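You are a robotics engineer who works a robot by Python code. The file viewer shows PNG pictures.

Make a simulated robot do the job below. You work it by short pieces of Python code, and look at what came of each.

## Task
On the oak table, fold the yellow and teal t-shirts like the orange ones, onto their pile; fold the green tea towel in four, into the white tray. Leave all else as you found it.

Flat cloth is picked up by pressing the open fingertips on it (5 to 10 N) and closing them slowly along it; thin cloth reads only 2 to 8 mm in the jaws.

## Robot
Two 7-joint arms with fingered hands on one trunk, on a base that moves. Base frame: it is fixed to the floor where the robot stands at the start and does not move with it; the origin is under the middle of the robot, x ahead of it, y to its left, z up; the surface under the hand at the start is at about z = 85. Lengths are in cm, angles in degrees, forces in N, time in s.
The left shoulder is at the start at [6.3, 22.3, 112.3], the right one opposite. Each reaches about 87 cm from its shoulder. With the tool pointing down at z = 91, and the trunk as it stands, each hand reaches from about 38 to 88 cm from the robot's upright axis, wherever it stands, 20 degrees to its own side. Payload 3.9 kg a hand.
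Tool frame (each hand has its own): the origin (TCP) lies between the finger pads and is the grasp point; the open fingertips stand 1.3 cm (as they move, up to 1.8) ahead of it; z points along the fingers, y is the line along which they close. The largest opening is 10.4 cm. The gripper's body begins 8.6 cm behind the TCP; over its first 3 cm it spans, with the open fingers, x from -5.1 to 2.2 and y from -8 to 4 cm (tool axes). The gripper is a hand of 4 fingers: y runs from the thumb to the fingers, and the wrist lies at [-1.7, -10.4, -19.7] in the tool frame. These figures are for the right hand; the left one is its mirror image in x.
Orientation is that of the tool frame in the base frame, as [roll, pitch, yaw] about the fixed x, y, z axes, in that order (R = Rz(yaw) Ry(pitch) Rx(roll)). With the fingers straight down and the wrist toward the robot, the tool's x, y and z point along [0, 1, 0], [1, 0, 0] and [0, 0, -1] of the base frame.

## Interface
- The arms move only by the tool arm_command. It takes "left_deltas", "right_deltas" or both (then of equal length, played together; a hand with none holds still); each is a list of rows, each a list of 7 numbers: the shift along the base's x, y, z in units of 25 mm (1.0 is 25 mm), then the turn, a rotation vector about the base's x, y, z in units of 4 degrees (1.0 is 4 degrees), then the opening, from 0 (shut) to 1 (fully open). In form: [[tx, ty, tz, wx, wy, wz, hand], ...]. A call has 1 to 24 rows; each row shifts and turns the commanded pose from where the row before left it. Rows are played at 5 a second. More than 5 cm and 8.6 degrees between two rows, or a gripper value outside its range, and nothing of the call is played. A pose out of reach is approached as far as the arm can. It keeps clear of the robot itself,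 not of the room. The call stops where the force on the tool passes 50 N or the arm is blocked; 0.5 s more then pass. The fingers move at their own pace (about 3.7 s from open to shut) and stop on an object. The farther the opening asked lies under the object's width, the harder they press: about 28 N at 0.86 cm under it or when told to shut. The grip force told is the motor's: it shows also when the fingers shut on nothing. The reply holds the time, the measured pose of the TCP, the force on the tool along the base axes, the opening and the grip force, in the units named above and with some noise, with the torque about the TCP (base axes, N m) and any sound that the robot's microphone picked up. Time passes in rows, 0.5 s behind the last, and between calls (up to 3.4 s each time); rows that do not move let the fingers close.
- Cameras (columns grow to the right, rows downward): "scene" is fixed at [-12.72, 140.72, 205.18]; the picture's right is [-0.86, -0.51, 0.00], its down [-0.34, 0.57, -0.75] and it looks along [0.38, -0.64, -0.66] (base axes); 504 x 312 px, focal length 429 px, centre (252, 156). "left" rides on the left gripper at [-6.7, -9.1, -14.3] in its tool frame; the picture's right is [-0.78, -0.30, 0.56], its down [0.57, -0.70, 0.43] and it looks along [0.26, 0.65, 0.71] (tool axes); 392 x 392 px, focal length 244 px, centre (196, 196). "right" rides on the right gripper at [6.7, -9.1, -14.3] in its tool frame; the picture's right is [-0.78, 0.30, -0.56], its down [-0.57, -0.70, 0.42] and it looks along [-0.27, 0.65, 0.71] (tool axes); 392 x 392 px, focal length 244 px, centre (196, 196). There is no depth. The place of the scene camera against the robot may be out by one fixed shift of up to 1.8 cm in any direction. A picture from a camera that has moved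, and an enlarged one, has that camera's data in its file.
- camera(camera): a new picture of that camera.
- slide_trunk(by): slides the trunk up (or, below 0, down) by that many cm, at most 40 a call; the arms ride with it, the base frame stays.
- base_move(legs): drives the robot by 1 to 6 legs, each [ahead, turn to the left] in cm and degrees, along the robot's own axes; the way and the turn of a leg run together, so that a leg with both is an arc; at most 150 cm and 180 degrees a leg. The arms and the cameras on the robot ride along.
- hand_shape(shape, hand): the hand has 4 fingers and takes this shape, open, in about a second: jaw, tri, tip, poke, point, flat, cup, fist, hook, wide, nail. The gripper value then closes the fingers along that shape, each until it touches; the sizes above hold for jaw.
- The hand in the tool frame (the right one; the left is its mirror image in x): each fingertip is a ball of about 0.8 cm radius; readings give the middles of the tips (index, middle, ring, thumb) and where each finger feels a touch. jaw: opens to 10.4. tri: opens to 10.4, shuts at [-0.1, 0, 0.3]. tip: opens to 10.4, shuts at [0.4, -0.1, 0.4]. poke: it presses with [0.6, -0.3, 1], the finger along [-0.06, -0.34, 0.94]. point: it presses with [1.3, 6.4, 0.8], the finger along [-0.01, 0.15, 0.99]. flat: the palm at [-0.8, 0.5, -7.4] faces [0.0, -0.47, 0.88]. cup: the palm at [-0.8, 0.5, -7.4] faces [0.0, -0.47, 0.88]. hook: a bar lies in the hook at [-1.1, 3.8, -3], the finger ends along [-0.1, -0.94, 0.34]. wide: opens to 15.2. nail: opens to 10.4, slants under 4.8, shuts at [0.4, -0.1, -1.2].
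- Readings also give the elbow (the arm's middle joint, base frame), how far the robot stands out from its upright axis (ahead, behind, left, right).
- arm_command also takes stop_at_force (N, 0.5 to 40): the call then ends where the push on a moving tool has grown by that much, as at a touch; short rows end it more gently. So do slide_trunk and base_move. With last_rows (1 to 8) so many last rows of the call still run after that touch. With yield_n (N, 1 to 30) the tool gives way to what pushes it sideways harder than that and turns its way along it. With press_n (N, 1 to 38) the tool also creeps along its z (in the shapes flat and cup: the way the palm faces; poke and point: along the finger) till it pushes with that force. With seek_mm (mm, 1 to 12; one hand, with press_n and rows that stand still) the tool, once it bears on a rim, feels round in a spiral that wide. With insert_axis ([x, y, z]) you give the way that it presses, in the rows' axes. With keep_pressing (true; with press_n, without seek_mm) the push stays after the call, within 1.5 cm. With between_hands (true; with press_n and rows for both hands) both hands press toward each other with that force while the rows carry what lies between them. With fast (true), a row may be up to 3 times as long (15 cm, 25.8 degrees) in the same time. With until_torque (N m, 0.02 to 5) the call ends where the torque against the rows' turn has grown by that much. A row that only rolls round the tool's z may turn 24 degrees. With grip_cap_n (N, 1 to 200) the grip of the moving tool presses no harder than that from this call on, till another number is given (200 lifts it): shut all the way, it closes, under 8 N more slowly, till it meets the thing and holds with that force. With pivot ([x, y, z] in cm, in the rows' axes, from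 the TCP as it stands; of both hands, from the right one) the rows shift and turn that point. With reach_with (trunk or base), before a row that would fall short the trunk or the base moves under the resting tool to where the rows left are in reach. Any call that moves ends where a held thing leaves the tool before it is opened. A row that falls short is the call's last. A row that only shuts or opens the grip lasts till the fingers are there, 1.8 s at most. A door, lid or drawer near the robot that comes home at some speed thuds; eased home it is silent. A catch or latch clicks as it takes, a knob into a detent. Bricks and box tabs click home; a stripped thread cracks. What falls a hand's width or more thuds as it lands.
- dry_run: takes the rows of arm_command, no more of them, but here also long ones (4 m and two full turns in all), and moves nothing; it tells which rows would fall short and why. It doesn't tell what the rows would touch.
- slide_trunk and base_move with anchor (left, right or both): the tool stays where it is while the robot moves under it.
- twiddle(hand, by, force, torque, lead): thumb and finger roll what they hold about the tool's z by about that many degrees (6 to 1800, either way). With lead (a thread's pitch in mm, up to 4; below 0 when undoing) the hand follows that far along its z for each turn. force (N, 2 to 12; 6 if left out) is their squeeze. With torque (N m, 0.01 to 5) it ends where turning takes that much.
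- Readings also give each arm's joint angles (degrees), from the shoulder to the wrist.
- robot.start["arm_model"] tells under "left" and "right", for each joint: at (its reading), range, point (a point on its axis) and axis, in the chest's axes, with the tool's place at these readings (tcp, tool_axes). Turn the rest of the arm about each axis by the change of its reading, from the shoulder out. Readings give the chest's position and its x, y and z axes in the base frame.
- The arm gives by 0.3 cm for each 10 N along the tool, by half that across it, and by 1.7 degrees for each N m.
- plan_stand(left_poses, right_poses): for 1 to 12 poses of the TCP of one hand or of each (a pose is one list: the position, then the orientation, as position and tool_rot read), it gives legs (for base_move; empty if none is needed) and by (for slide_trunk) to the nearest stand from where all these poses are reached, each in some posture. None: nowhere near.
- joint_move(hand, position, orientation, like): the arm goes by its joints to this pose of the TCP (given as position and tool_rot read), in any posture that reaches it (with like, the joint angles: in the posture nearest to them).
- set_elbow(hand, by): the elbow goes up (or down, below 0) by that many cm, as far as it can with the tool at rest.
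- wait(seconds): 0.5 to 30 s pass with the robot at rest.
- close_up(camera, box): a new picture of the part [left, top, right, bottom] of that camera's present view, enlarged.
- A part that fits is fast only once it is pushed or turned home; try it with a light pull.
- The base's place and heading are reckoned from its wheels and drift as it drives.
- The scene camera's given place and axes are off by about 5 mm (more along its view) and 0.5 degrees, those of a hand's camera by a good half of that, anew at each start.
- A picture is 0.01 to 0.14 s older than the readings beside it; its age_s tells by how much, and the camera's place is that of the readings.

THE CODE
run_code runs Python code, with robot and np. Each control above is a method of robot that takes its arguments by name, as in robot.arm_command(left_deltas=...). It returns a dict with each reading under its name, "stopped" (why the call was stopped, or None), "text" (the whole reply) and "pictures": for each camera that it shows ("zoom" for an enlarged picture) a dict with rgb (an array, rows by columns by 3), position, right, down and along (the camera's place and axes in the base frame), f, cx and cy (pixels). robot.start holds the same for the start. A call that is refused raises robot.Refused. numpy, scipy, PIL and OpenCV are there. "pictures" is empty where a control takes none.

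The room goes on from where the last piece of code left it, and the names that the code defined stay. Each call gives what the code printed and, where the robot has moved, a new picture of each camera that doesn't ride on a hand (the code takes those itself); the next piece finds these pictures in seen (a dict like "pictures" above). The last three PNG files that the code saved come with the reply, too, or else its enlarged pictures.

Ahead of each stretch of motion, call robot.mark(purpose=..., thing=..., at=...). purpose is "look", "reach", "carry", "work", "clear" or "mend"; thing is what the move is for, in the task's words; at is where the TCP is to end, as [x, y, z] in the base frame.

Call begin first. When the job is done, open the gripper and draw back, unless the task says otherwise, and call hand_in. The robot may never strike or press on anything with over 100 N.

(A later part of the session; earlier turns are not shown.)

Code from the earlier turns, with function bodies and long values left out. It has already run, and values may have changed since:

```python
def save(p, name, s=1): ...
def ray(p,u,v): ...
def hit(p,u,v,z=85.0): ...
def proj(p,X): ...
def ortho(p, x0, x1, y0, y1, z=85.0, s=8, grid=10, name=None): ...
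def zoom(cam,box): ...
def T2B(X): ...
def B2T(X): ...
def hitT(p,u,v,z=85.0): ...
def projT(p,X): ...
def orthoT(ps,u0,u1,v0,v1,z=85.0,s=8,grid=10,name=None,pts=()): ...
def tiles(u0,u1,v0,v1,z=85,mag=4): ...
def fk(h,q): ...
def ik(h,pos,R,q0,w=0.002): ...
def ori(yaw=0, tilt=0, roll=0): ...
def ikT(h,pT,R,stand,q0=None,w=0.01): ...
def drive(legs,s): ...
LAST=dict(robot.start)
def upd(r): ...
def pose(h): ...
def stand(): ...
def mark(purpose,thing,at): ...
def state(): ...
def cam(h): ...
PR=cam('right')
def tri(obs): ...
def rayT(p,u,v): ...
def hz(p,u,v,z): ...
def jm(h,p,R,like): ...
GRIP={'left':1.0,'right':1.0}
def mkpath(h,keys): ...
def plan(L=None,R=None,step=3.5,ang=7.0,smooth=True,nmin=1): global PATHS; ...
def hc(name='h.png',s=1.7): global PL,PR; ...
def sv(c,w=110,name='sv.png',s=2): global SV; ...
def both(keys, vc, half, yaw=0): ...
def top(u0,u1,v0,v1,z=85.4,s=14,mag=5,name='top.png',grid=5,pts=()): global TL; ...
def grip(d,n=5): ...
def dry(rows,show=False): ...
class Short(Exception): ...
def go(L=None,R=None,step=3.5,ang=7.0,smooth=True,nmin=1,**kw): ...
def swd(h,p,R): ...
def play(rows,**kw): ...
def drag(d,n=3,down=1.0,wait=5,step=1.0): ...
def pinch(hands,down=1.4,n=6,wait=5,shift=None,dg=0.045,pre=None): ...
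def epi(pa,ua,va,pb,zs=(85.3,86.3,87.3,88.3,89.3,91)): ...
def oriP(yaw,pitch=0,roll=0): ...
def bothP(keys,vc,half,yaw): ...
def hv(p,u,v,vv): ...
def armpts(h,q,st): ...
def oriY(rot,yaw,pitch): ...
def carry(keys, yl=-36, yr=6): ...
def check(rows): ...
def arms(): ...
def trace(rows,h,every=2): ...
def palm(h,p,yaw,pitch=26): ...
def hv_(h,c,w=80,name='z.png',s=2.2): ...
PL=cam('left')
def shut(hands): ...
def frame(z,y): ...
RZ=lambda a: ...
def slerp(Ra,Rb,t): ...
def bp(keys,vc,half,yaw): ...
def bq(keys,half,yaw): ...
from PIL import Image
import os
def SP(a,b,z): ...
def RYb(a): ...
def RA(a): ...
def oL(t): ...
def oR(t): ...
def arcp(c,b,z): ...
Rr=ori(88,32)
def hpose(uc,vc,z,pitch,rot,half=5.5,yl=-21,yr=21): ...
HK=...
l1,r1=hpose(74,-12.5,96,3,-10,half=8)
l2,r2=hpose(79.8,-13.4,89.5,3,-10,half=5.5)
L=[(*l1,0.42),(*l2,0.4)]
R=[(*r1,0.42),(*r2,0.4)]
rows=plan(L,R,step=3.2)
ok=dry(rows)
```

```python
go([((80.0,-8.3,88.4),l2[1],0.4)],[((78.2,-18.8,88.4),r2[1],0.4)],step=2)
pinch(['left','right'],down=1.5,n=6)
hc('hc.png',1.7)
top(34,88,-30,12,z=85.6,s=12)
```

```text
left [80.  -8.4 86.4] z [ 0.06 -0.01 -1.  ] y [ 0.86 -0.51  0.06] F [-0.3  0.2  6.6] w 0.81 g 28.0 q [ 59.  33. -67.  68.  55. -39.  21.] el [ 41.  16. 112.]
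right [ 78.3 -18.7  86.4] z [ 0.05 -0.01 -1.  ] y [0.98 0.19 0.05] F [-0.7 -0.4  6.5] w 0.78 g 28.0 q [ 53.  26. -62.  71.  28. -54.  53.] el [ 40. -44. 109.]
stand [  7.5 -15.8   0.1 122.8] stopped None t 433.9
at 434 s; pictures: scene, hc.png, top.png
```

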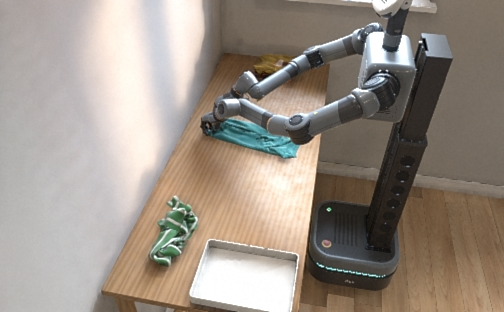

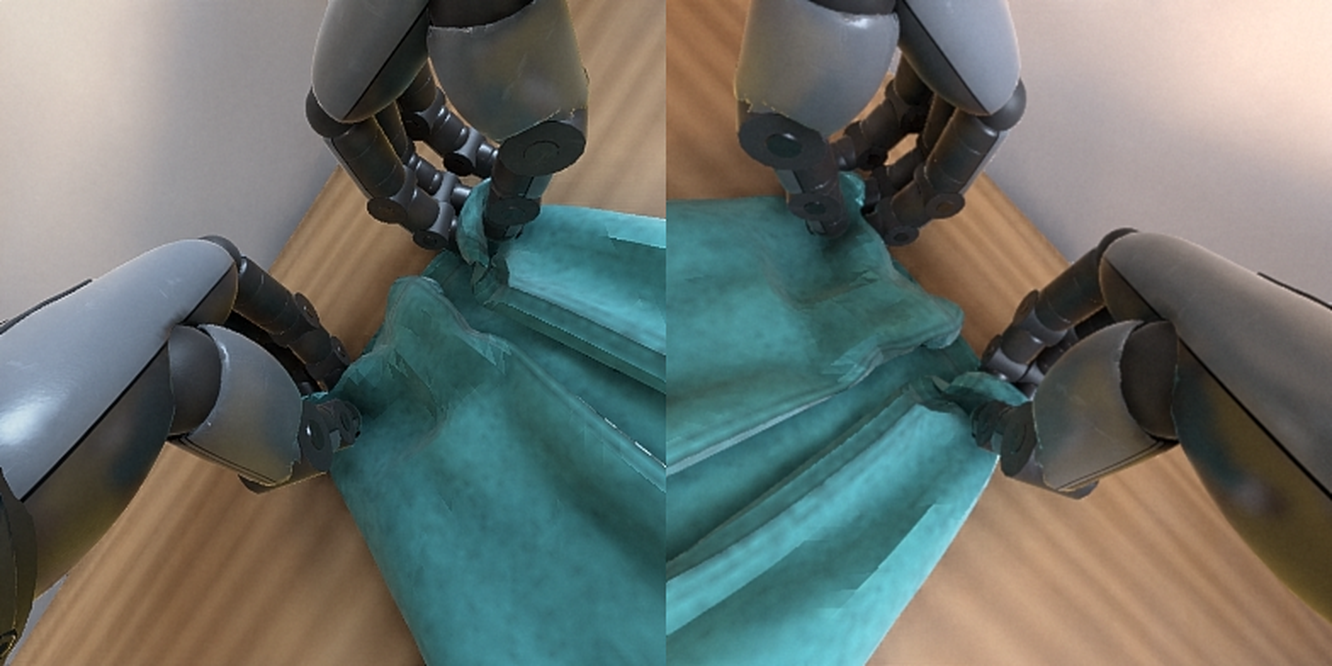

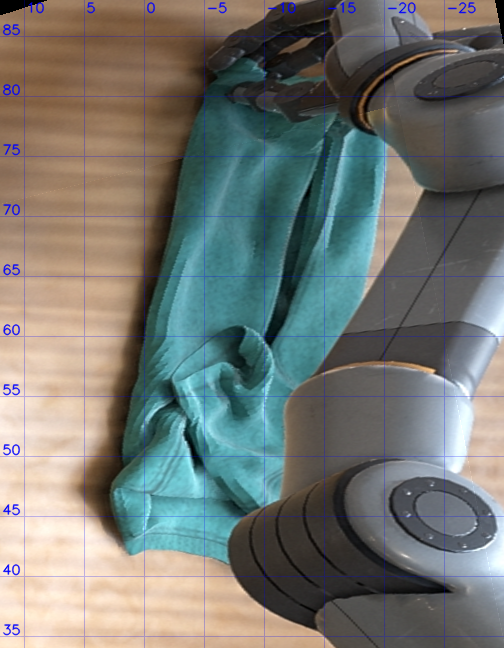

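```python
mark('work','teal t-shirt',(45.5,-5.3,91.3))
def hgo(keys,half=5.5,step=2.5,g=0,run=True,yl=-21,yr=21):
    L=[];R=[]
    for k in keys:
        l,r_=hpose(*k[:5],half=half,yl=yl,yr=yr); gg=k[5] if len(k)>5 else g
        L.append((*l,gg)); R.append((*r_,gg))
    rows=plan(L,R,step=step); check(rows); ok=dry(rows)
    if ok and run: go(L,R,step=step); state()
    return ok
ok=hgo([(78.6,-13.0,90,8,-10),(76,-11.5,95.5,18,-9),(70.5,-9.5,100,28,-8)])
if ok:
    r=robot.base_move(legs=[[-8,0]]); upd(r); state()
    ok=hgo([(57,-7,100,42,-8),(51,-6.1,97,49,-8),(46.5,-5.4,92,55,-8)],run=False)
    print(ok)
    sv((58,-7,90),70,'sv.png',2)
```

```text
left {'elv': 16.0, 'elz': 110.0, 'w5v': -5.0, 'w5z': 104.0, 'wv': -1.0, 'wz': 105.0} [ 34.  57. -49. 115.  13. -41.  47.] 0.0
right {'elv': -49.0, 'elz': 108.0, 'w5v': -19.0, 'w5z': 102.0, 'wv': -22.0, 'wz': 106.0} [ 47.  34. -64. 107.  -4. -72.  67.] 0.0
left [71.3 -3.9 99.4] z [ 0.46 -0.06 -0.89] y [ 0.77 -0.48  0.43] F [ 0.3  0.2 -0.5] w 0.49 g 28.6 q [ 35.  58. -51. 114.  13. -40.  48.] el [ 30.  28. 111.]
right [ 69.7 -14.9  99.7] z [ 0.46 -0.06 -0.88] y [0.87 0.24 0.44] F [ 0.3 -0.   0.2] w 0.64 g 27.3 q [ 47.  34. -63. 107.  -4. -72.  67.] el [ 38. -49. 107.]
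stand [  7.5 -15.8   0.1 122.7] stopped None t 436.5
left [63.3 -3.7 99.3] z [ 0.46 -0.06 -0.89] y [ 0.77 -0.47  0.43] F [ 0.5 -0.2 -0.2] w 0.49 g 27.7 q [ 35.  58. -51. 114.  13. -40.  48.] el [ 22.  28. 111.]
right [ 61.8 -14.8  99.6] z [ 0.46 -0.06 -0.89] y [0.87 0.24 0.43] F [0.  0.  0.2] w 0.64 g 27.7 q [ 47.  34. -63. 107.  -4. -72.  67.] el [ 30. -49. 107.]
stand [ -0.7 -15.7   0.5 122.7] stopped None t 438.1
left {'elv': 12.0, 'elz': 97.0, 'w5v': 2.0, 'w5z': 91.0, 'wv': 4.0, 'wz': 96.0} [-31.  14. -17. 117. -49.  10.  37.] 0.0
right {'elv': -49.0, 'elz': 101.0, 'w5v': -17.0, 'w5z': 90.0, 'wv': -18.0, 'wz': 96.0} [ 34.  28. -91. 104. -57. -88.  88.] 0.0
True
at 438 s; pictures: scene, sv.png
```

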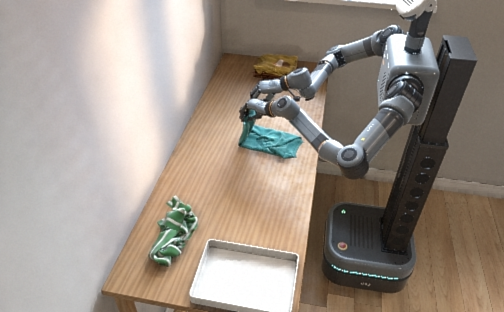

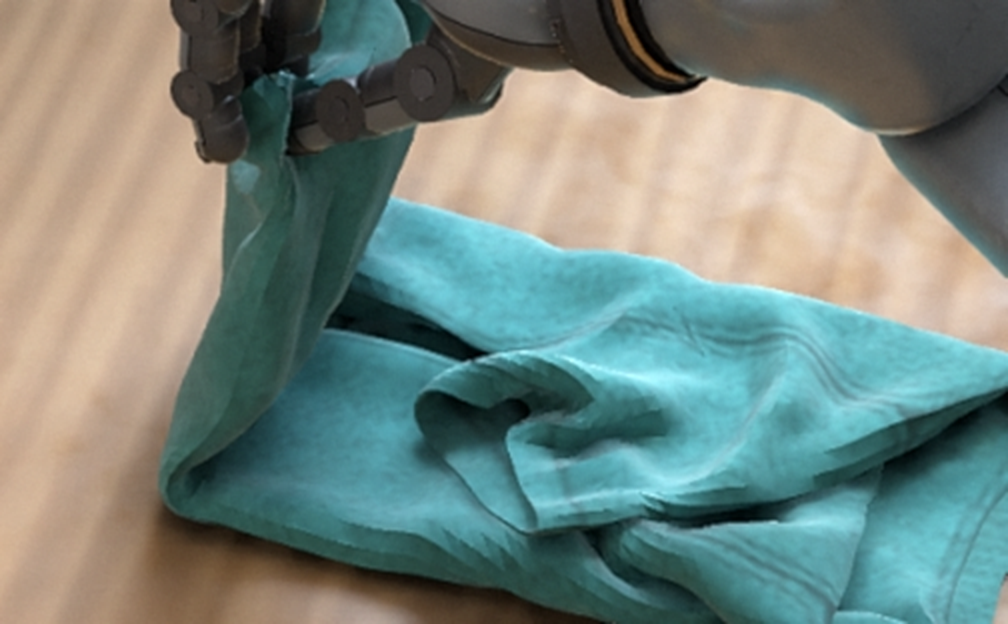

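```python
top(34,78,-26,12,z=85.8,s=16)
hc('hc.png',1.7)
```

```text
at 438 s; pictures: top.png, hc.png
```

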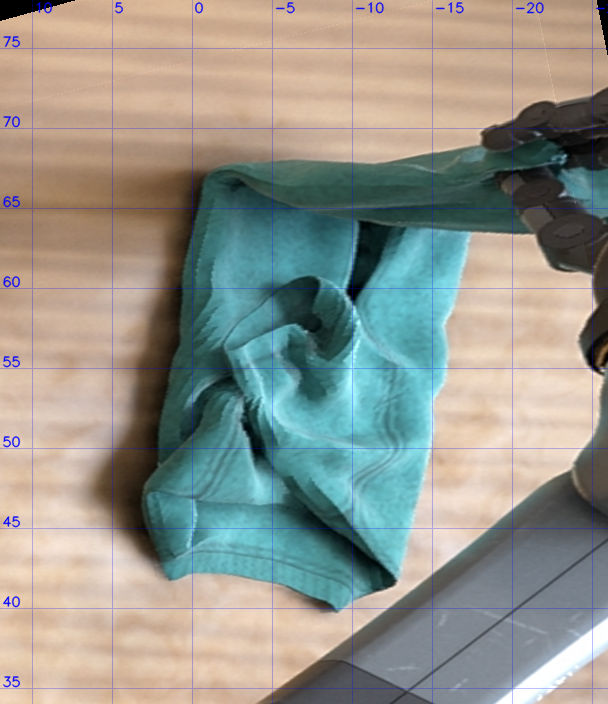

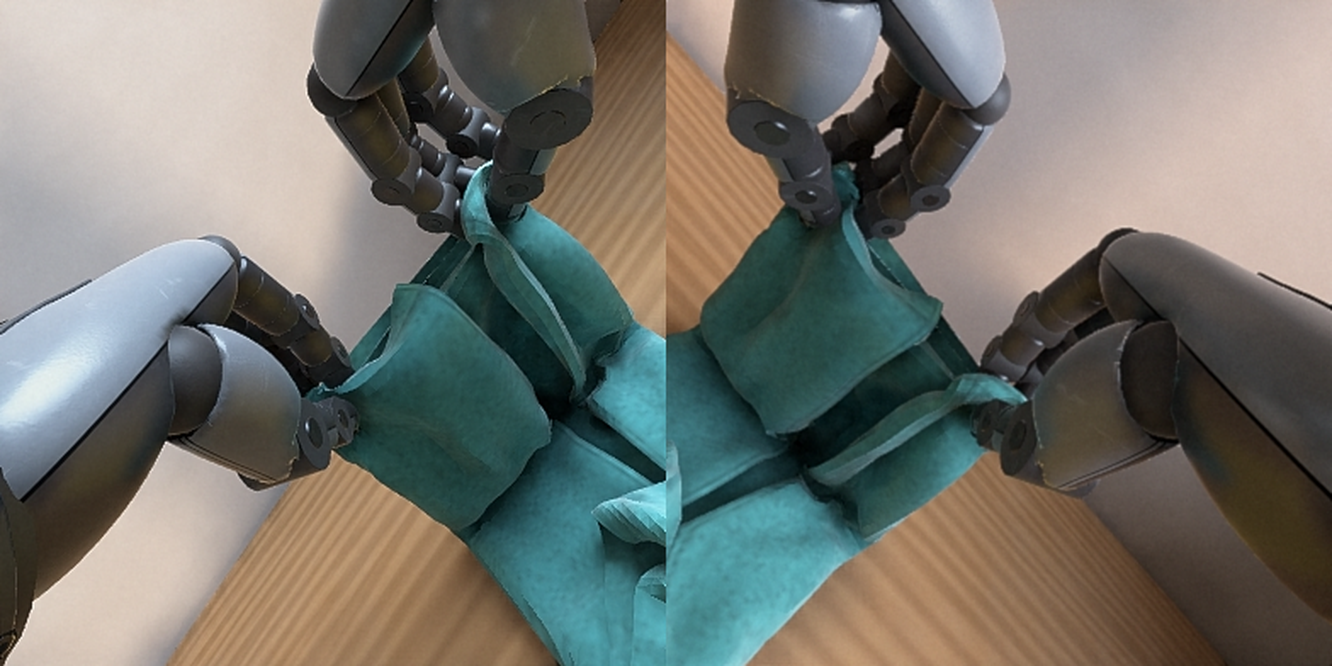

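```python
ok=hgo([(57,-7,99.5,40,-9),(51,-5.7,96.5,48,-9.5),(46,-4.8,92.0,54,-9.5)],step=2)
print(ok)
top(34,78,-26,12,z=85.8,s=16)
sv((52,-5,88),60,'sv.png',2)
hc('hc.png',1.7)
```

```text
left {'elv': 14.0, 'elz': 98.0, 'w5v': 2.0, 'w5z': 91.0, 'wv': 4.0, 'wz': 96.0} [-30.  19. -18. 118. -46.   9.  38.] 0.0
right {'elv': -49.0, 'elz': 101.0, 'w5v': -17.0, 'w5z': 90.0, 'wv': -18.0, 'wz': 96.0} [ 35.  26. -91. 104. -55. -91.  87.] 0.0
left [46.9  0.5 92.2] z [ 0.8  -0.13 -0.59] y [ 0.48 -0.44  0.76] F [ 0.7  0.6 -0.3] w 0.49 g 27.7 q [-31.  17. -16. 118. -53.  11.  44.] el [-7. 13. 98.]
right [ 45.  -10.3  92.1] z [ 0.8  -0.13 -0.59] y [0.6  0.27 0.75] F [ 0.1 -0.3  0.4] w 0.58 g 28.1 q [ 34.  26. -91. 104. -56. -91.  86.] el [ 24. -46. 101.]
stand [ -0.7 -15.7   0.4 122.8] stopped None t 441.6
True
at 443 s; pictures: scene, top.png, sv.png, hc.png
```

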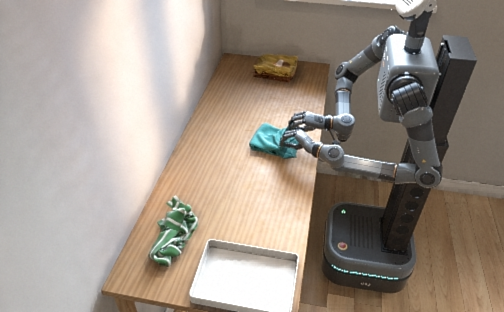

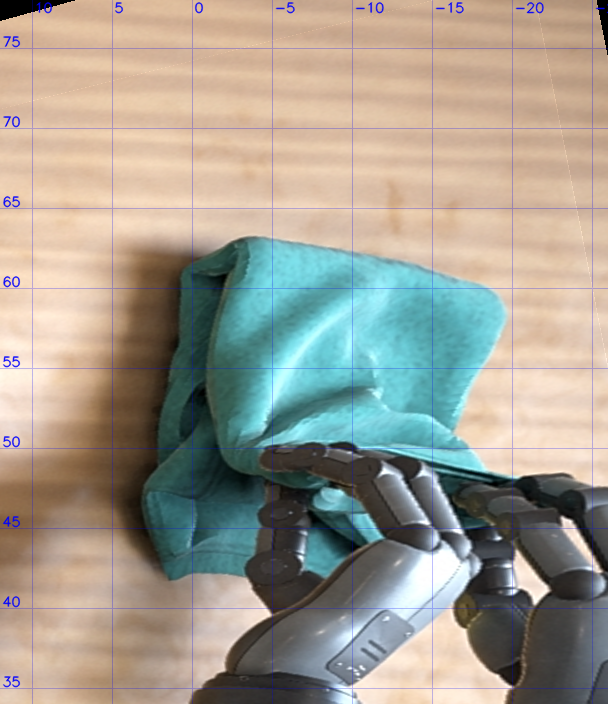

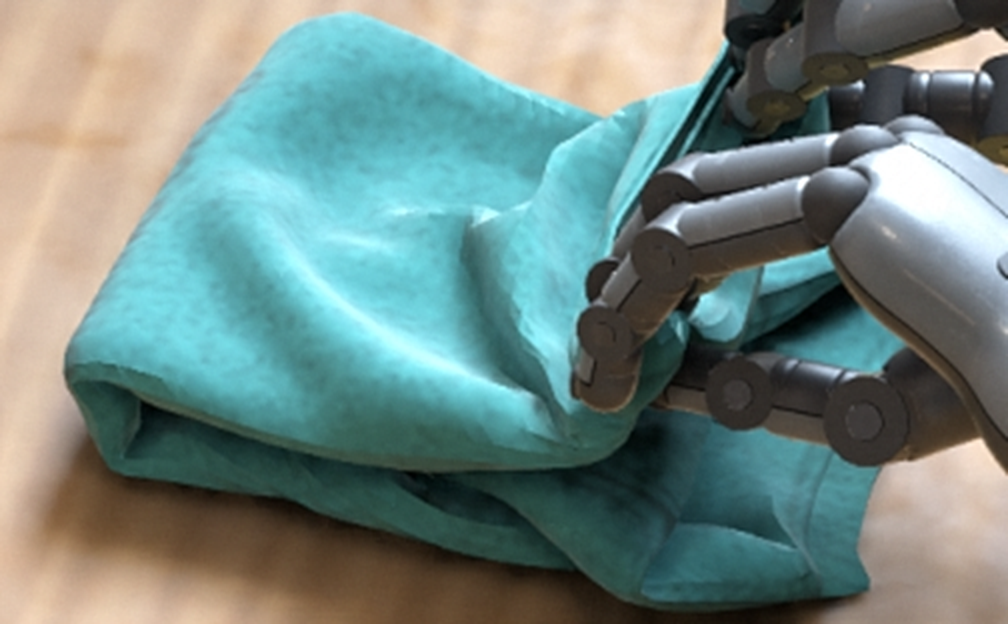

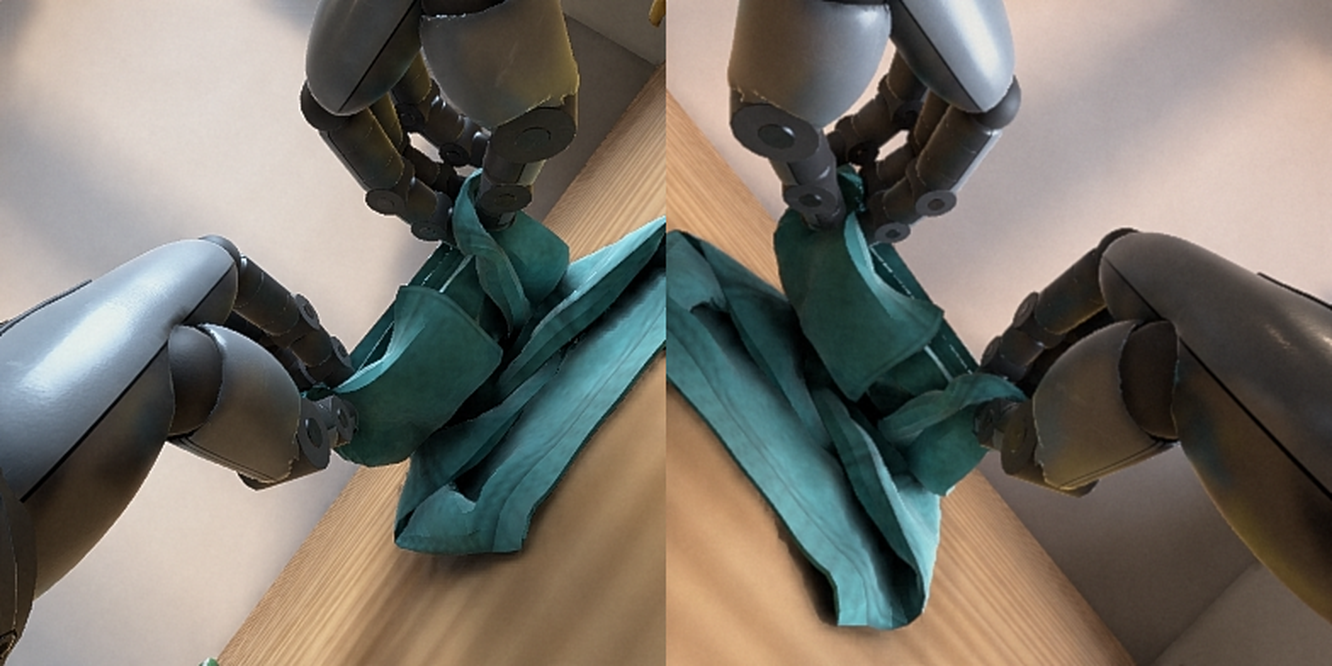

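```python
hgo([(44.8,-4.6,90.9,57,-9.5)],step=1.2)
mark('clear','teal t-shirt',(42,-4,96))
grip({'left':0.27,'right':0.27},4)
ok=hgo([(42.3,-4.2,91.8,55,-9.5,0.27),(41,-4,95,45,-9.5,0.27),(44,-4.5,100,25,-9.5,0.2)],half=6.2,step=2.2)
print(ok)
top(34,78,-26,12,z=85.8,s=16)
sv((52,-5,88),60,'sv.png',2)
hc('hc.png',1.7)
```

```text
left {'elv': 10.0, 'elz': 98.0, 'w5v': 6.0, 'w5z': 89.0, 'wv': 9.0, 'wz': 94.0} [-34.   9. -14. 115. -51.  20.  36.] 0.0
right {'elv': -46.0, 'elz': 100.0, 'w5v': -14.0, 'w5z': 88.0, 'wv': -12.0, 'wz': 94.0} [ 34.  24. -94. 100. -60. -93.  89.] 0.0
left [45.6  0.9 90.9] z [ 0.82 -0.14 -0.55] y [ 0.44 -0.44  0.78] F [ 0.9  0.  -0.1] w 0.49 g 27.6 q [-34.  10. -14. 115. -51.  20.  37.] el [-9. 10. 98.]
right [ 43.9 -10.   91. ] z [ 0.83 -0.14 -0.54] y [0.56 0.27 0.78] F [ 0.2 -0.1  0.2] w 0.58 g 27.7 q [ 34.  24. -93. 100. -60. -93.  88.] el [ 23. -45. 100.]
stand [ -0.7 -15.7   0.4 122.8] stopped None t 447.5
left {'elv': 10.0, 'elz': 98.0, 'w5v': 6.0, 'w5z': 89.0, 'wv': 10.0, 'wz': 94.0} [  6.  98. -43. 141. -20. -26.  90.] 1.4
right {'elv': -46.0, 'elz': 100.0, 'w5v': -13.0, 'w5z': 88.0, 'wv': -13.0, 'wz': 94.0} [ 32.  22. -72. 127. -24. -99.  63.] 0.0
left [45.1  1.6 99.9] z [ 0.42 -0.07 -0.9 ] y [ 0.77 -0.49  0.4 ] F [ 0.4  0.7 -0.2] w 2.26 g 0.1 q [ 35. 102. -72. 144. -22. -30.  96.] el [ 11.  35. 128.]
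right [ 43.  -10.6  99.9] z [ 0.42 -0.07 -0.91] y [0.89 0.21 0.4 ] F [ 0.1 -0.3  0.7] w 2.17 g 0.1 q [ 32.  22. -72. 127. -24. -99.  63.] el [ 24. -45. 100.]
stand [ -0.7 -15.7   0.4 122.7] stopped None t 452.9
True
at 453 s; pictures: scene, top.png, sv.png, hc.png
```

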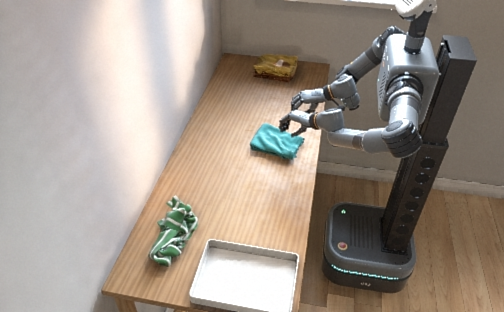

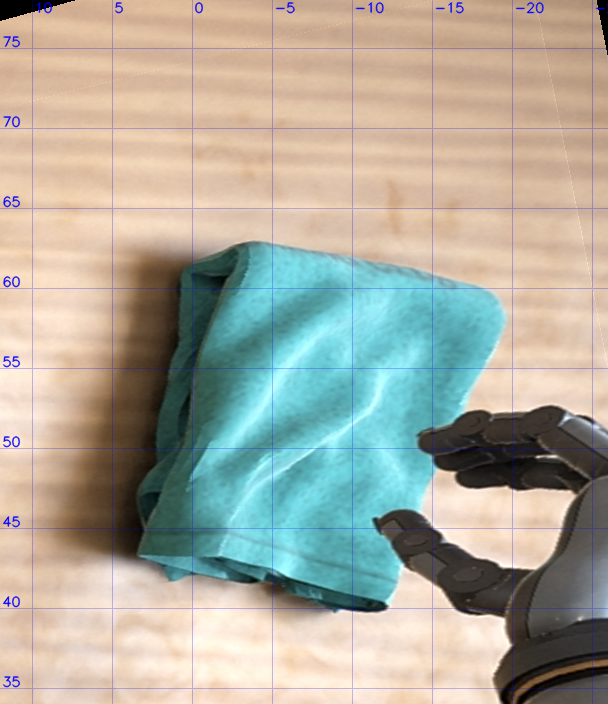

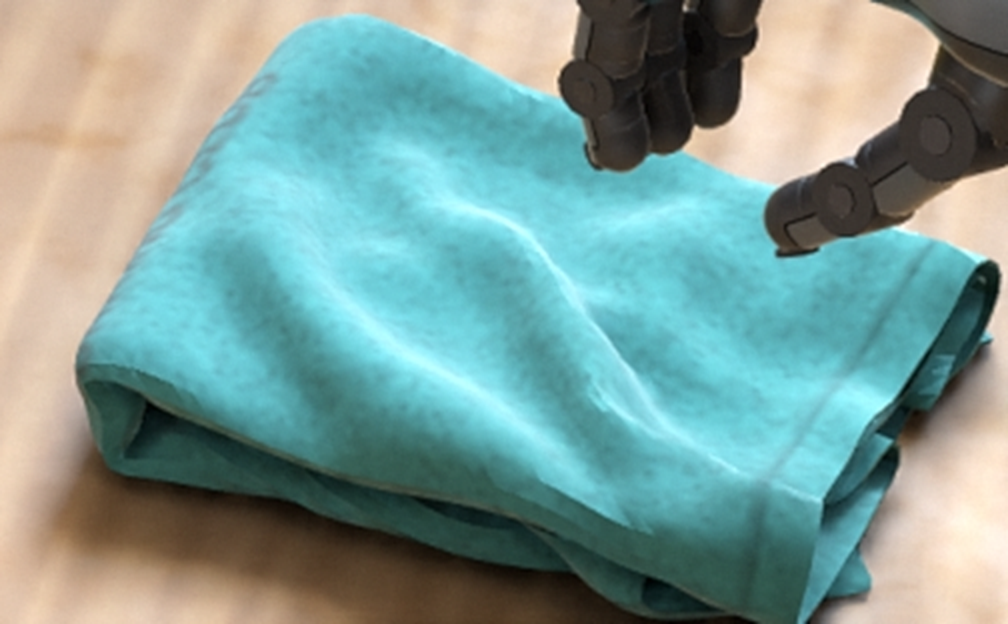

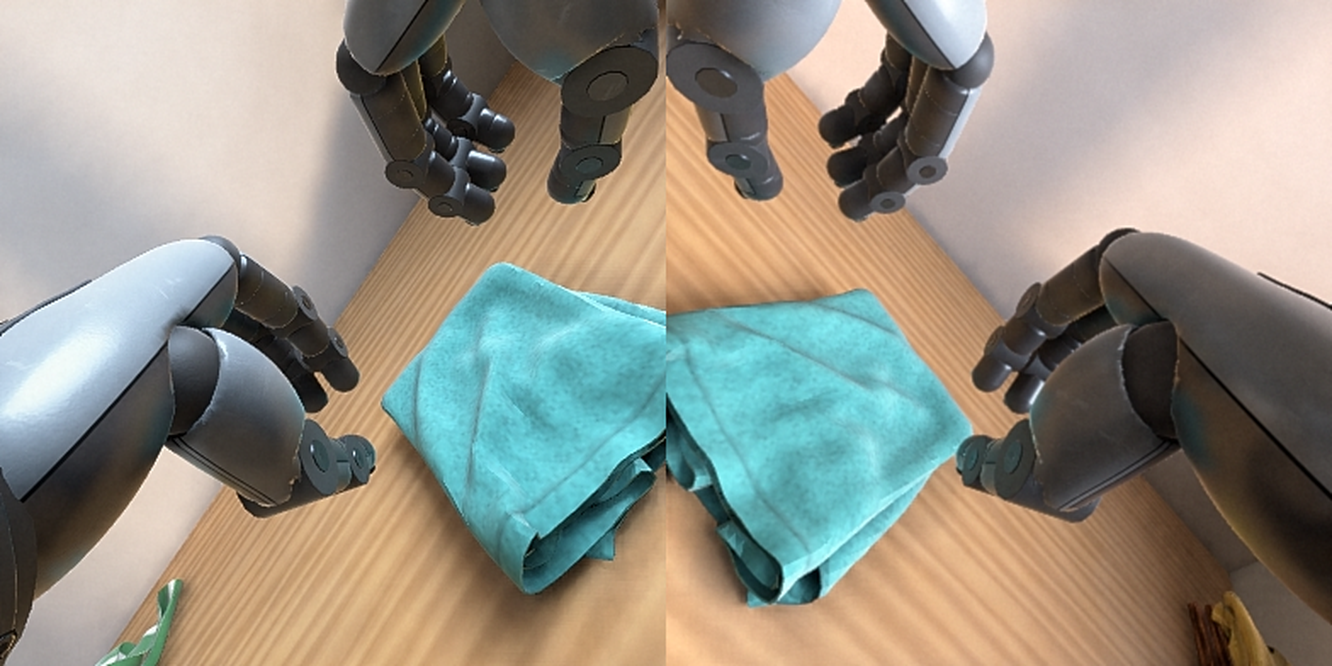

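```python
def T2(l,r): return tri([rayT(PL,l[0]/1.7,l[1]/1.7),rayT(PR,(r[0]-666.4)/1.7,r[1]/1.7)])
try:
    print('fold L top',T2((383,404),(868,290)))
    print('fold R top',T2((503,263),(972,432)))
except Exception as e: print(e)
for z in (86.2,88.6):
    orthoT([PL],36,66,-20,10,z=z,s=20,grid=2,name=f'a.png'); a=Image.open('a.png').copy()
    orthoT([PR],36,66,-20,10,z=z,s=20,grid=2,name=f'a.png'); b=Image.open('a.png').copy()
    im=Image.new('RGB',(a.width*2,a.height)); im.paste(a,(0,0)); im.paste(b,(a.width,0)); im.save(f'oo{int(z)}.png')
os.remove('a.png')
```

```text
fold L top (array([58.91, -1.05, 90.05]), [0.26, 0.26])
fold R top (array([ 53.82, -14.52,  91.13]), [0.23, 0.23])
at 453 s; pictures: oo86.png, oo88.png
```

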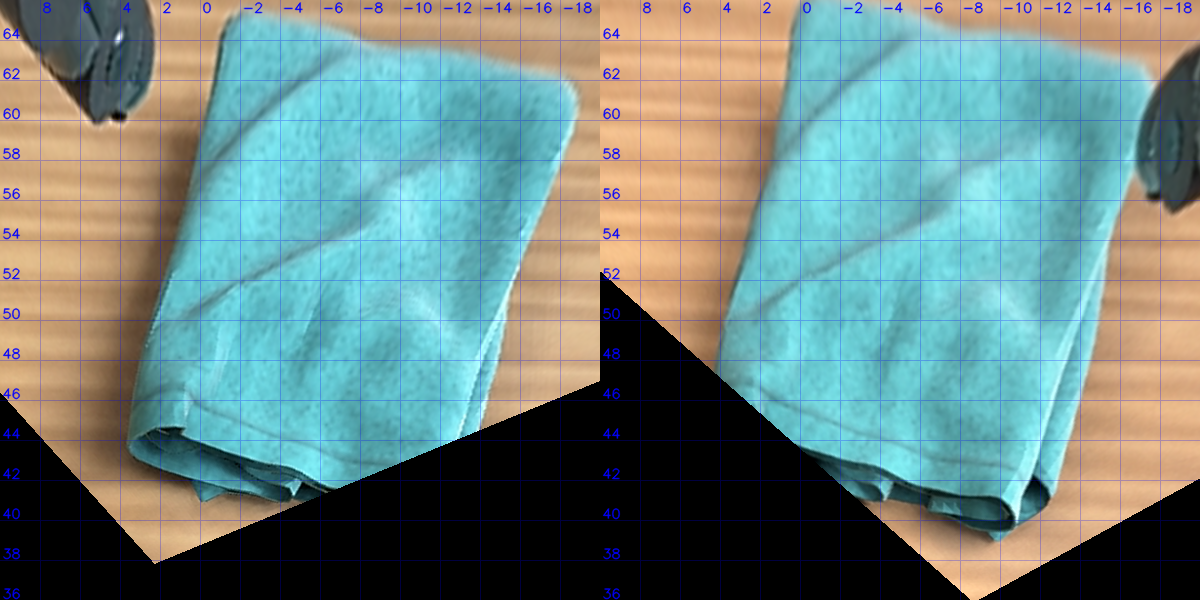

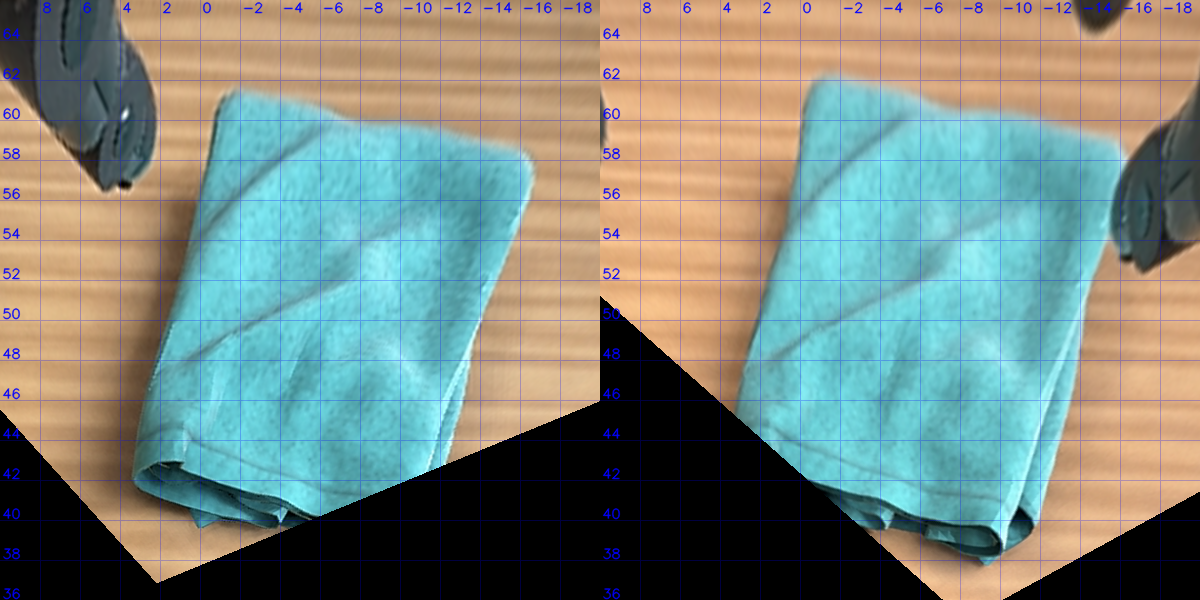

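```python
mark('reach','teal t-shirt',(58.6,-8.5,91))
ok=hgo([(52,-7,98,12,-11,0.4),(58.6,-8.5,92,3,-12,0.5)],half=5.4,step=3,yl=-36,yr=6)
print(ok)
if ok:
    hc('hc.png',1.7)
    pts=[pose('left')[0][:2],pose('right')[0][:2]]
    orthoT([PL],48,68,-22,6,z=88.0,s=22,grid=2,name=f'a.png',pts=pts); a=Image.open('a.png').copy()
    orthoT([PR],48,68,-22,6,z=88.0,s=22,grid=2,name=f'a.png',pts=pts); b=Image.open('a.png').copy()
    im=Image.new('RGB',(a.width*2,a.height)); im.paste(a,(0,0)); im.paste(b,(a.width,0)); im.save('oo.png'); os.remove('a.png')
    for h in ('left','right'):
        p,Rm=pose(h); print(h,(Rm@np.array(LAST[h+'_fingertips']).T).T+p)
```

```text
left {'elv': 26.0, 'elz': 127.0, 'w5v': 4.0, 'w5z': 108.0, 'wv': 6.0, 'wz': 111.0} [  85.   66. -107.  108.   69.  -19.   26.] 0.1
right {'elv': -45.0, 'elz': 100.0, 'w5v': -12.0, 'w5z': 107.0, 'wv': -14.0, 'wz': 111.0} [ 35.  14. -50.  97.  -0. -90.  65.] 0.0
left [59.6 -3.2 92. ] z [ 0.05 -0.01 -1.  ] y [ 0.67 -0.74  0.04] F [0.3 0.4 0.1] w 5.08 g 0.0 q [ 77.  66. -96. 107.  71. -24.  20.] el [ 28.  27. 126.]
right [ 57.4 -13.8  92. ] z [ 0.05 -0.01 -1.  ] y [ 0.99 -0.11  0.05] F [-0.1 -0.3  0.3] w 5.02 g 0.1 q [ 35.  13. -49.  97.  -1. -90.  64.] el [ 26. -40. 101.]
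stand [ -0.7 -15.7   0.4 122.8] stopped None t 454.8
True
left [[61.18 -6.45 91.72]
 [62.69 -4.89 91.83]
 [64.27 -3.52 92.22]
 [57.29 -0.63 91.72]]
right [[ 60.85 -13.11  91.84]
 [ 60.72 -15.21  91.71]
 [ 60.39 -17.35  92.21]
 [ 54.   -13.52  91.47]]
at 455 s; pictures: scene, hc.png, oo.png
```

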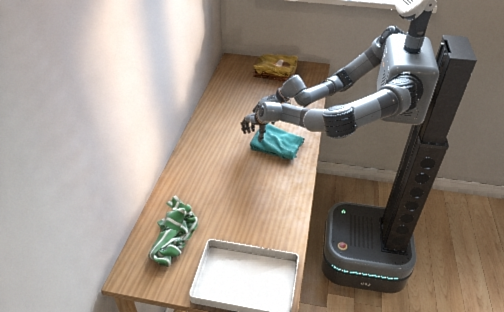

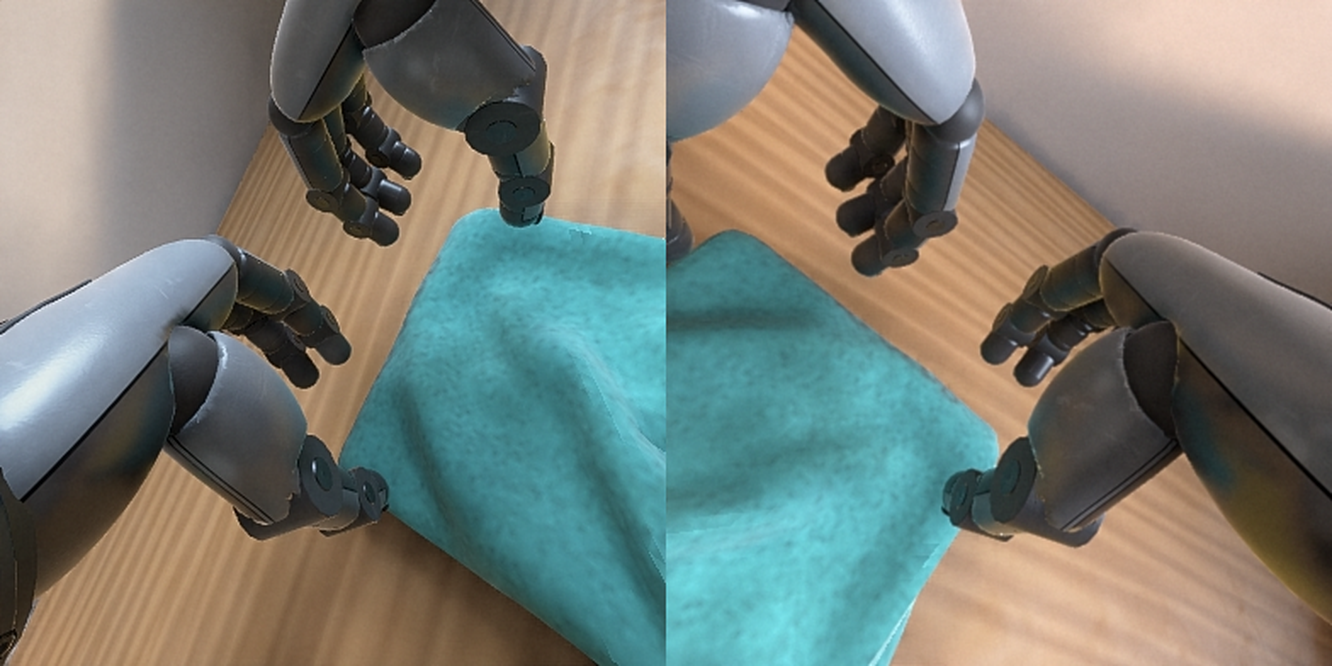

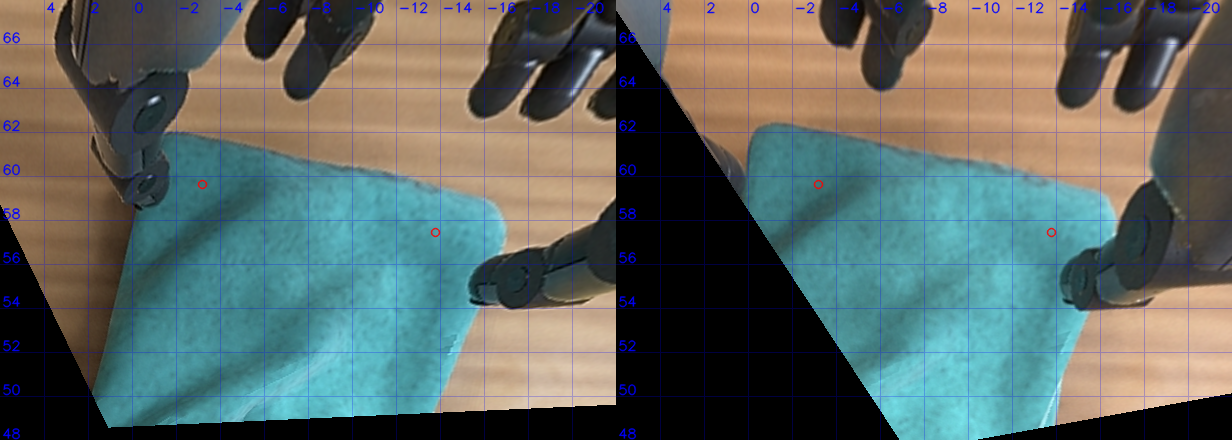

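```python
RLp=pose('left')[1]; RRp=pose('right')[1]
go([((60.5,-3.7,90),RLp,0.5)],[((57.8,-13.9,90),RRp,0.5)],step=2)
pinch(['left','right'],down=3,n=6)
hc('hc.png',1.7)
top(34,78,-26,12,z=85.8,s=14)
```

```text
left [60.7 -3.8 86.6] z [ 0.05 -0.02 -1.  ] y [ 0.67 -0.74  0.05] F [-0.6 -0.4  5.5] w 0.84 g 28.1 q [ 71.  60. -96.  99.  65. -21.  21.] el [ 30.  25. 122.]
right [ 57.9 -13.9  86.9] z [ 0.05 -0.01 -1.  ] y [ 0.99 -0.1   0.05] F [-0.7  0.8  6. ] w 0.87 g 27.7 q [ 32.  13. -51.  91.  -3. -82.  66.] el [ 24. -40. 100.]
stand [ -0.7 -15.7   0.4 122.8] stopped None t 463.2
at 464 s; pictures: scene, hc.png, top.png
```

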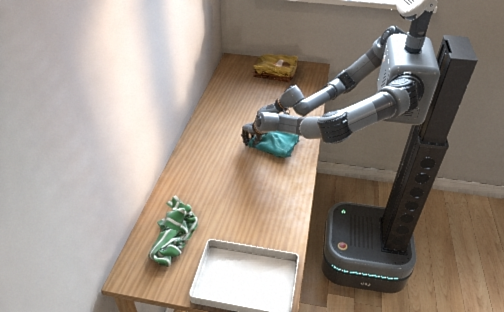

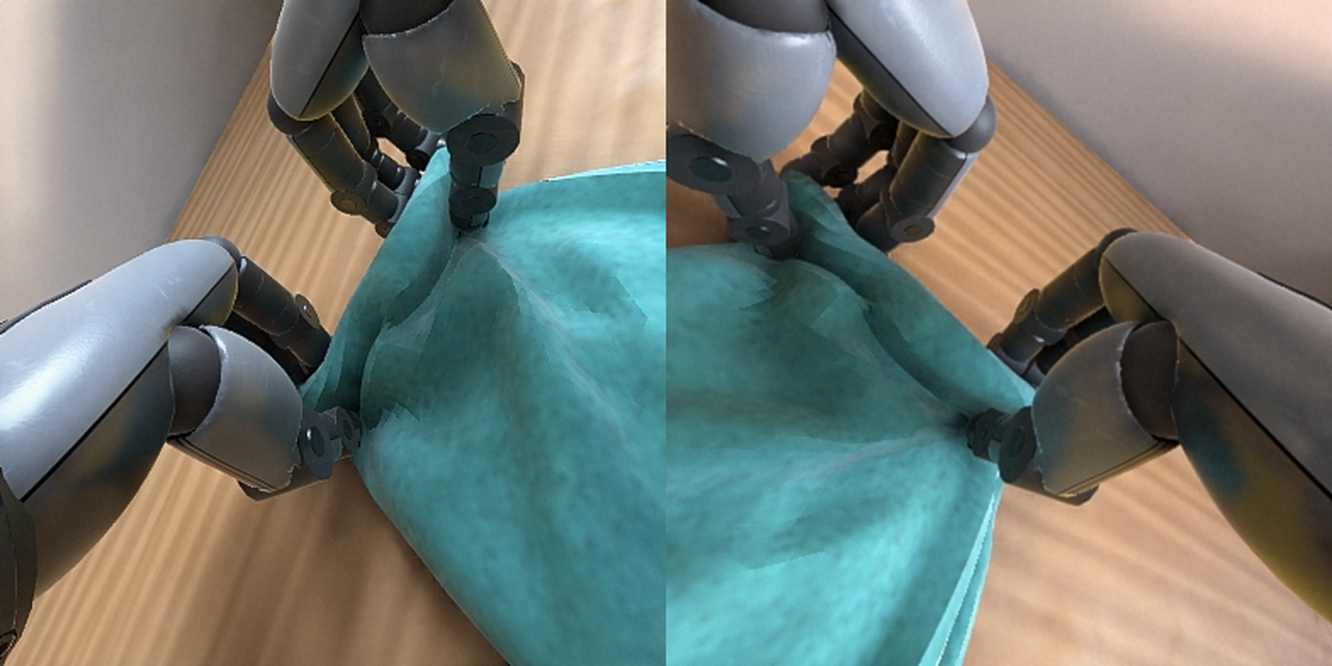

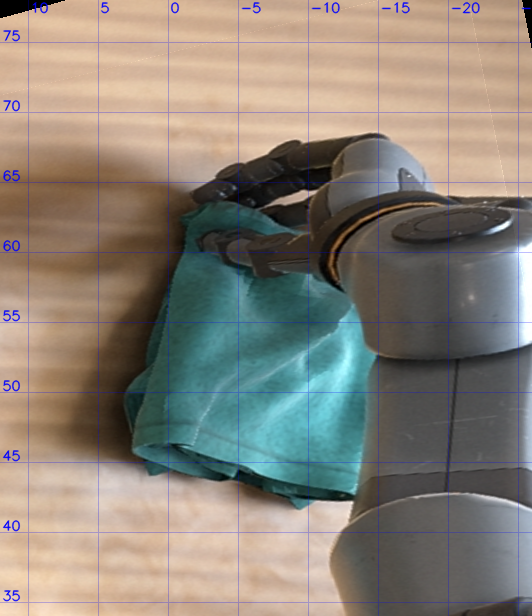

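```python
state()
print(GRIP, LAST['time'])
pl=cam('left'); print('cam left at',pl['position'])
hc('hc.png',1.7)
```

```text
left [60.7 -3.8 86.6] z [ 0.05 -0.02 -1.  ] y [ 0.67 -0.74  0.05] F [-0.6 -0.4  5.5] w 0.84 g 28.1 q [ 71.  60. -96.  99.  65. -21.  21.] el [ 30.  25. 122.]
right [ 57.9 -13.9  86.9] z [ 0.05 -0.01 -1.  ] y [ 0.99 -0.1   0.05] F [-0.7  0.8  6. ] w 0.87 g 27.7 q [ 32.  13. -51.  91.  -3. -82.  66.] el [ 24. -40. 100.]
stand [ -0.7 -15.7   0.4 122.8] stopped None t 463.2
{'left': 0.0, 'right': 0.0} 463.2
cam left at [ 46.59  15.22 100.3 ]
at 464 s; pictures: hc.png
```

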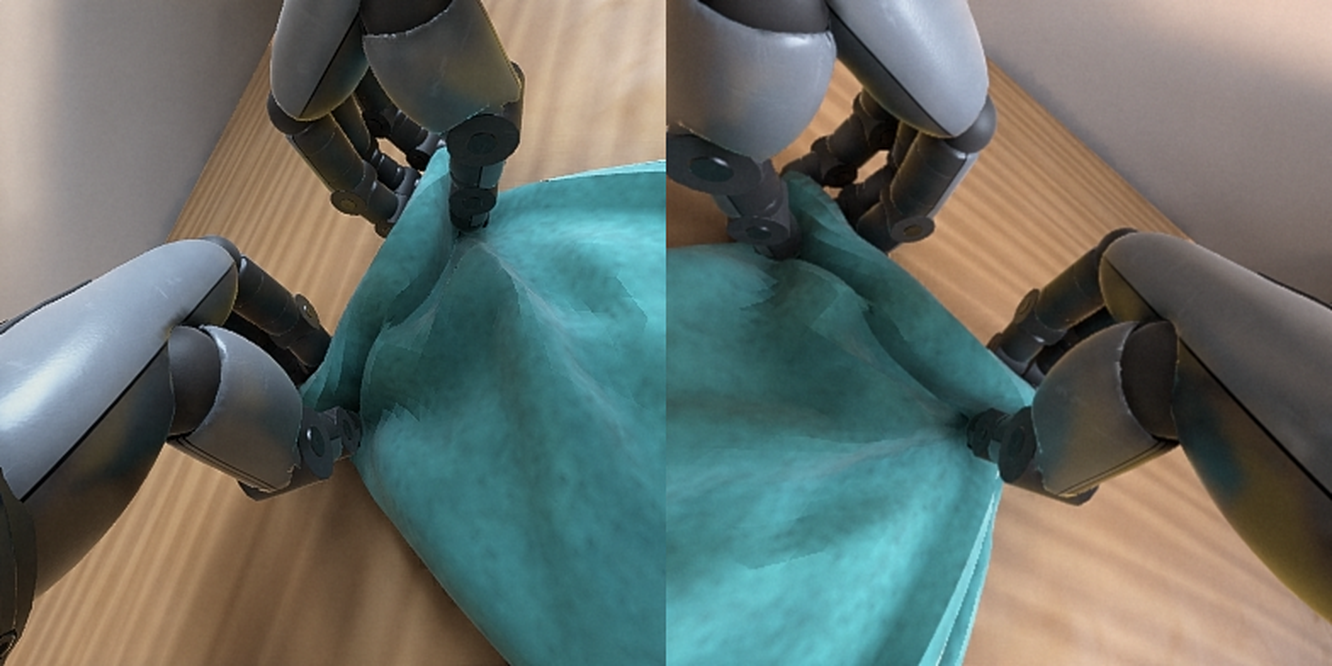

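```python
OFF=np.array([0.32,5.25,0])
def cpose(u,v,z,pitch,rot):
    Rz_=RZ(rot); c=np.array([u,v,z],float)
    return (c+Rz_@OFF,Rz_@oriP(-36,pitch)),(c-Rz_@OFF,Rz_@oriP(6,pitch))
def cgo(keys,step=2.5,run=True):
    L=[];R=[]
    for k in keys:
        l,r_=cpose(*k[:5]); gg=k[5] if len(k)>5 else 0
        L.append((*l,gg)); R.append((*r_,gg))
    rows=plan(L,R,step=step); check(rows); ok=dry(rows)
    if ok and run: go(L,R,step=step); state()
    return ok
LK=[(58.5,-9,91,10,-12),(57,-10,97,28,-11),(57,-13,103,48,-8),(59,-17,107,62,-4)]
print(cgo(LK,run=False))
CK=[(63,-57,113.5,60,-24),(70.5,-67,112,55,-4),(71.3,-67.6,110,55,3),(69,-67.5,108,55,2),(65,-67.3,105.4,54,0),(60.5,-67.1,102,52,-3),(57,-66.9,98.8,48,-4),(54.6,-66.8,96.4,44,-4),(53,-66.7,95.2,42,-4)]
s1=np.array([-0.7,-15.7,0.4,122.8]); qL=np.array(LAST['left_joint angles']); qR=np.array(LAST['right_joint angles'])
for k in LK:
    l,r_=cpose(*k); a=ikT('left',l[0],l[1],s1,qL); b=ikT('right',r_[0],r_[1],s1,qR); qL=a[0]; qR=b[0]
print(qL.round(),qR.round())
s2=np.array([12,-20.6,-34.6,129.8])
for k in CK:
    l,r_=cpose(*k); a=ikT('left',l[0],l[1],s2,qL); b=ikT('right',r_[0],r_[1],s2,qR); qL=a[0]; qR=b[0]
    print(k,qL.round(),round(a[1],1),qR.round(),round(b[1],1),b[2].round())
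```

```text
left {'elv': 24.0, 'elz': 103.0, 'w5v': -3.0, 'w5z': 104.0, 'wv': -3.0, 'wz': 106.0} [ 23.  44. -47. 115. -44. -32.  57.] 0.0
right {'elv': -55.0, 'elz': 99.0, 'w5v': -24.0, 'w5z': 101.0, 'wv': -23.0, 'wz': 106.0} [ 29.  43. -60. 115. -54. -68.  90.] 0.0
True
[ 22.  42. -46. 115. -43. -31.  54.] [ 29.  44. -60. 115. -54. -68.  90.]
(63, -57, 113.5, 60, -24) [ 24.  33. -48. 111. -44. -50.  48.] 0.0 [ 32.  51. -57. 109. -52. -45. 102.] 0.0 [  7. -68. 115.]
(70.5, -67, 112, 55, -4) [ 44.   9. -48.  75. -45. -65.  54.] 0.0 [ 36.  31. -30.  70. -37.  11.  75.] 0.1 [ 15. -64. 111.]
(71.3, -67.6, 110, 55, 3) [ 47.   4. -50.  65. -48. -71.  59.] 0.0 [ 40.  27. -29.  57. -33.  25.  69.] 0.0 [ 18. -63. 112.]
(69, -67.5, 108, 55, 2) [ 44.   4. -52.  66. -50. -72.  61.] 0.0 [ 35.  28. -28.  62. -33.  24.  68.] 0.0 [ 15. -63. 110.]
(65, -67.3, 105.4, 54, 0) [ 40.   3. -55.  69. -52. -73.  62.] 0.0 [ 26.  31. -26.  71. -35.  21.  68.] 0.0 [ 11. -62. 108.]
(60.5, -67.1, 102, 52, -3) [ 35.   3. -59.  72. -53. -73.  64.] 0.0 [ 16.  32. -23.  79. -37.  18.  67.] 0.0 [  6. -61. 107.]
(57, -66.9, 98.8, 48, -4) [ 32.   1. -61.  72. -53. -74.  66.] 0.0 [ 11.  36. -24.  83. -38.  17.  68.] 0.0 [  3. -60. 107.]
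(54.6, -66.8, 96.4, 44, -4) [ 30.  -1. -62.  71. -52. -74.  67.] 0.0 [  8.  40. -26.  85. -38.  16.  71.] 0.0 [  1. -61. 107.]
(53, -66.7, 95.2, 42, -4) [ 28.  -2. -63.  71. -52. -75.  68.] 0.0 [  6.  42. -26.  86. -38.  15.  72.] 0.0 [ -0. -61. 108.]
at 464 s; pictures: scene
```

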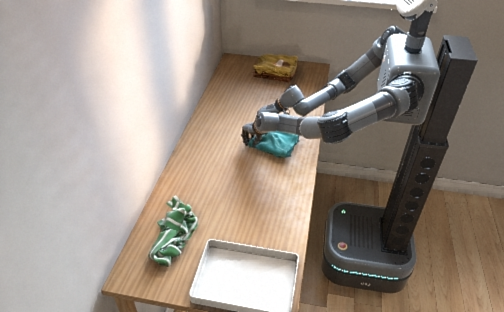

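```python
mark('carry','teal t-shirt',(53,-66.7,95.2))
cgo(LK,step=2.2)
r=robot.slide_trunk(by=7); upd(r); state()
sv((58,-16,104),70,'sv.png',2)
hc('hc.png',1.7)
```

```text
left {'elv': 24.0, 'elz': 103.0, 'w5v': -3.0, 'w5z': 104.0, 'wv': -3.0, 'wz': 106.0} [ 23.  44. -47. 115. -44. -32.  57.] 0.0
right {'elv': -55.0, 'elz': 99.0, 'w5v': -24.0, 'w5z': 101.0, 'wv': -23.0, 'wz': 106.0} [ 29.  43. -60. 115. -54. -68.  90.] 0.0
left [ 59.7 -11.7 106.6] z [ 0.88 -0.05 -0.47] y [ 0.34 -0.61  0.71] F [ 0.1 -0.3 -0.8] w 0.64 g 27.6 q [ 24.  45. -49. 114. -45. -33.  59.] el [ 19.  25. 104.]
right [ 58.4 -22.3 106.6] z [ 0.88 -0.07 -0.48] y [0.48 0.08 0.87] F [-0.2  0.8  0.1] w 0.72 g 28.1 q [ 29.  43. -60. 114. -54. -68.  89.] el [ 22. -55. 104.]
stand [ -0.7 -15.7   0.4 122.7] stopped None t 467.0
left [ 59.7 -11.7 113.5] z [ 0.88 -0.05 -0.47] y [ 0.34 -0.61  0.71] F [ 0.4  0.2 -0.1] w 0.64 g 28.2 q [ 24.  45. -49. 114. -45. -33.  59.] el [ 19.  25. 111.]
right [ 58.4 -22.3 113.5] z [ 0.88 -0.07 -0.48] y [0.48 0.07 0.87] F [0.  0.3 0.1] w 0.72 g 28.3 q [ 29.  43. -60. 114. -54. -68.  89.] el [ 22. -55. 111.]
stand [ -0.7 -15.7   0.4 129.7] stopped None t 468.6
at 469 s; pictures: scene, sv.png, hc.png
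```

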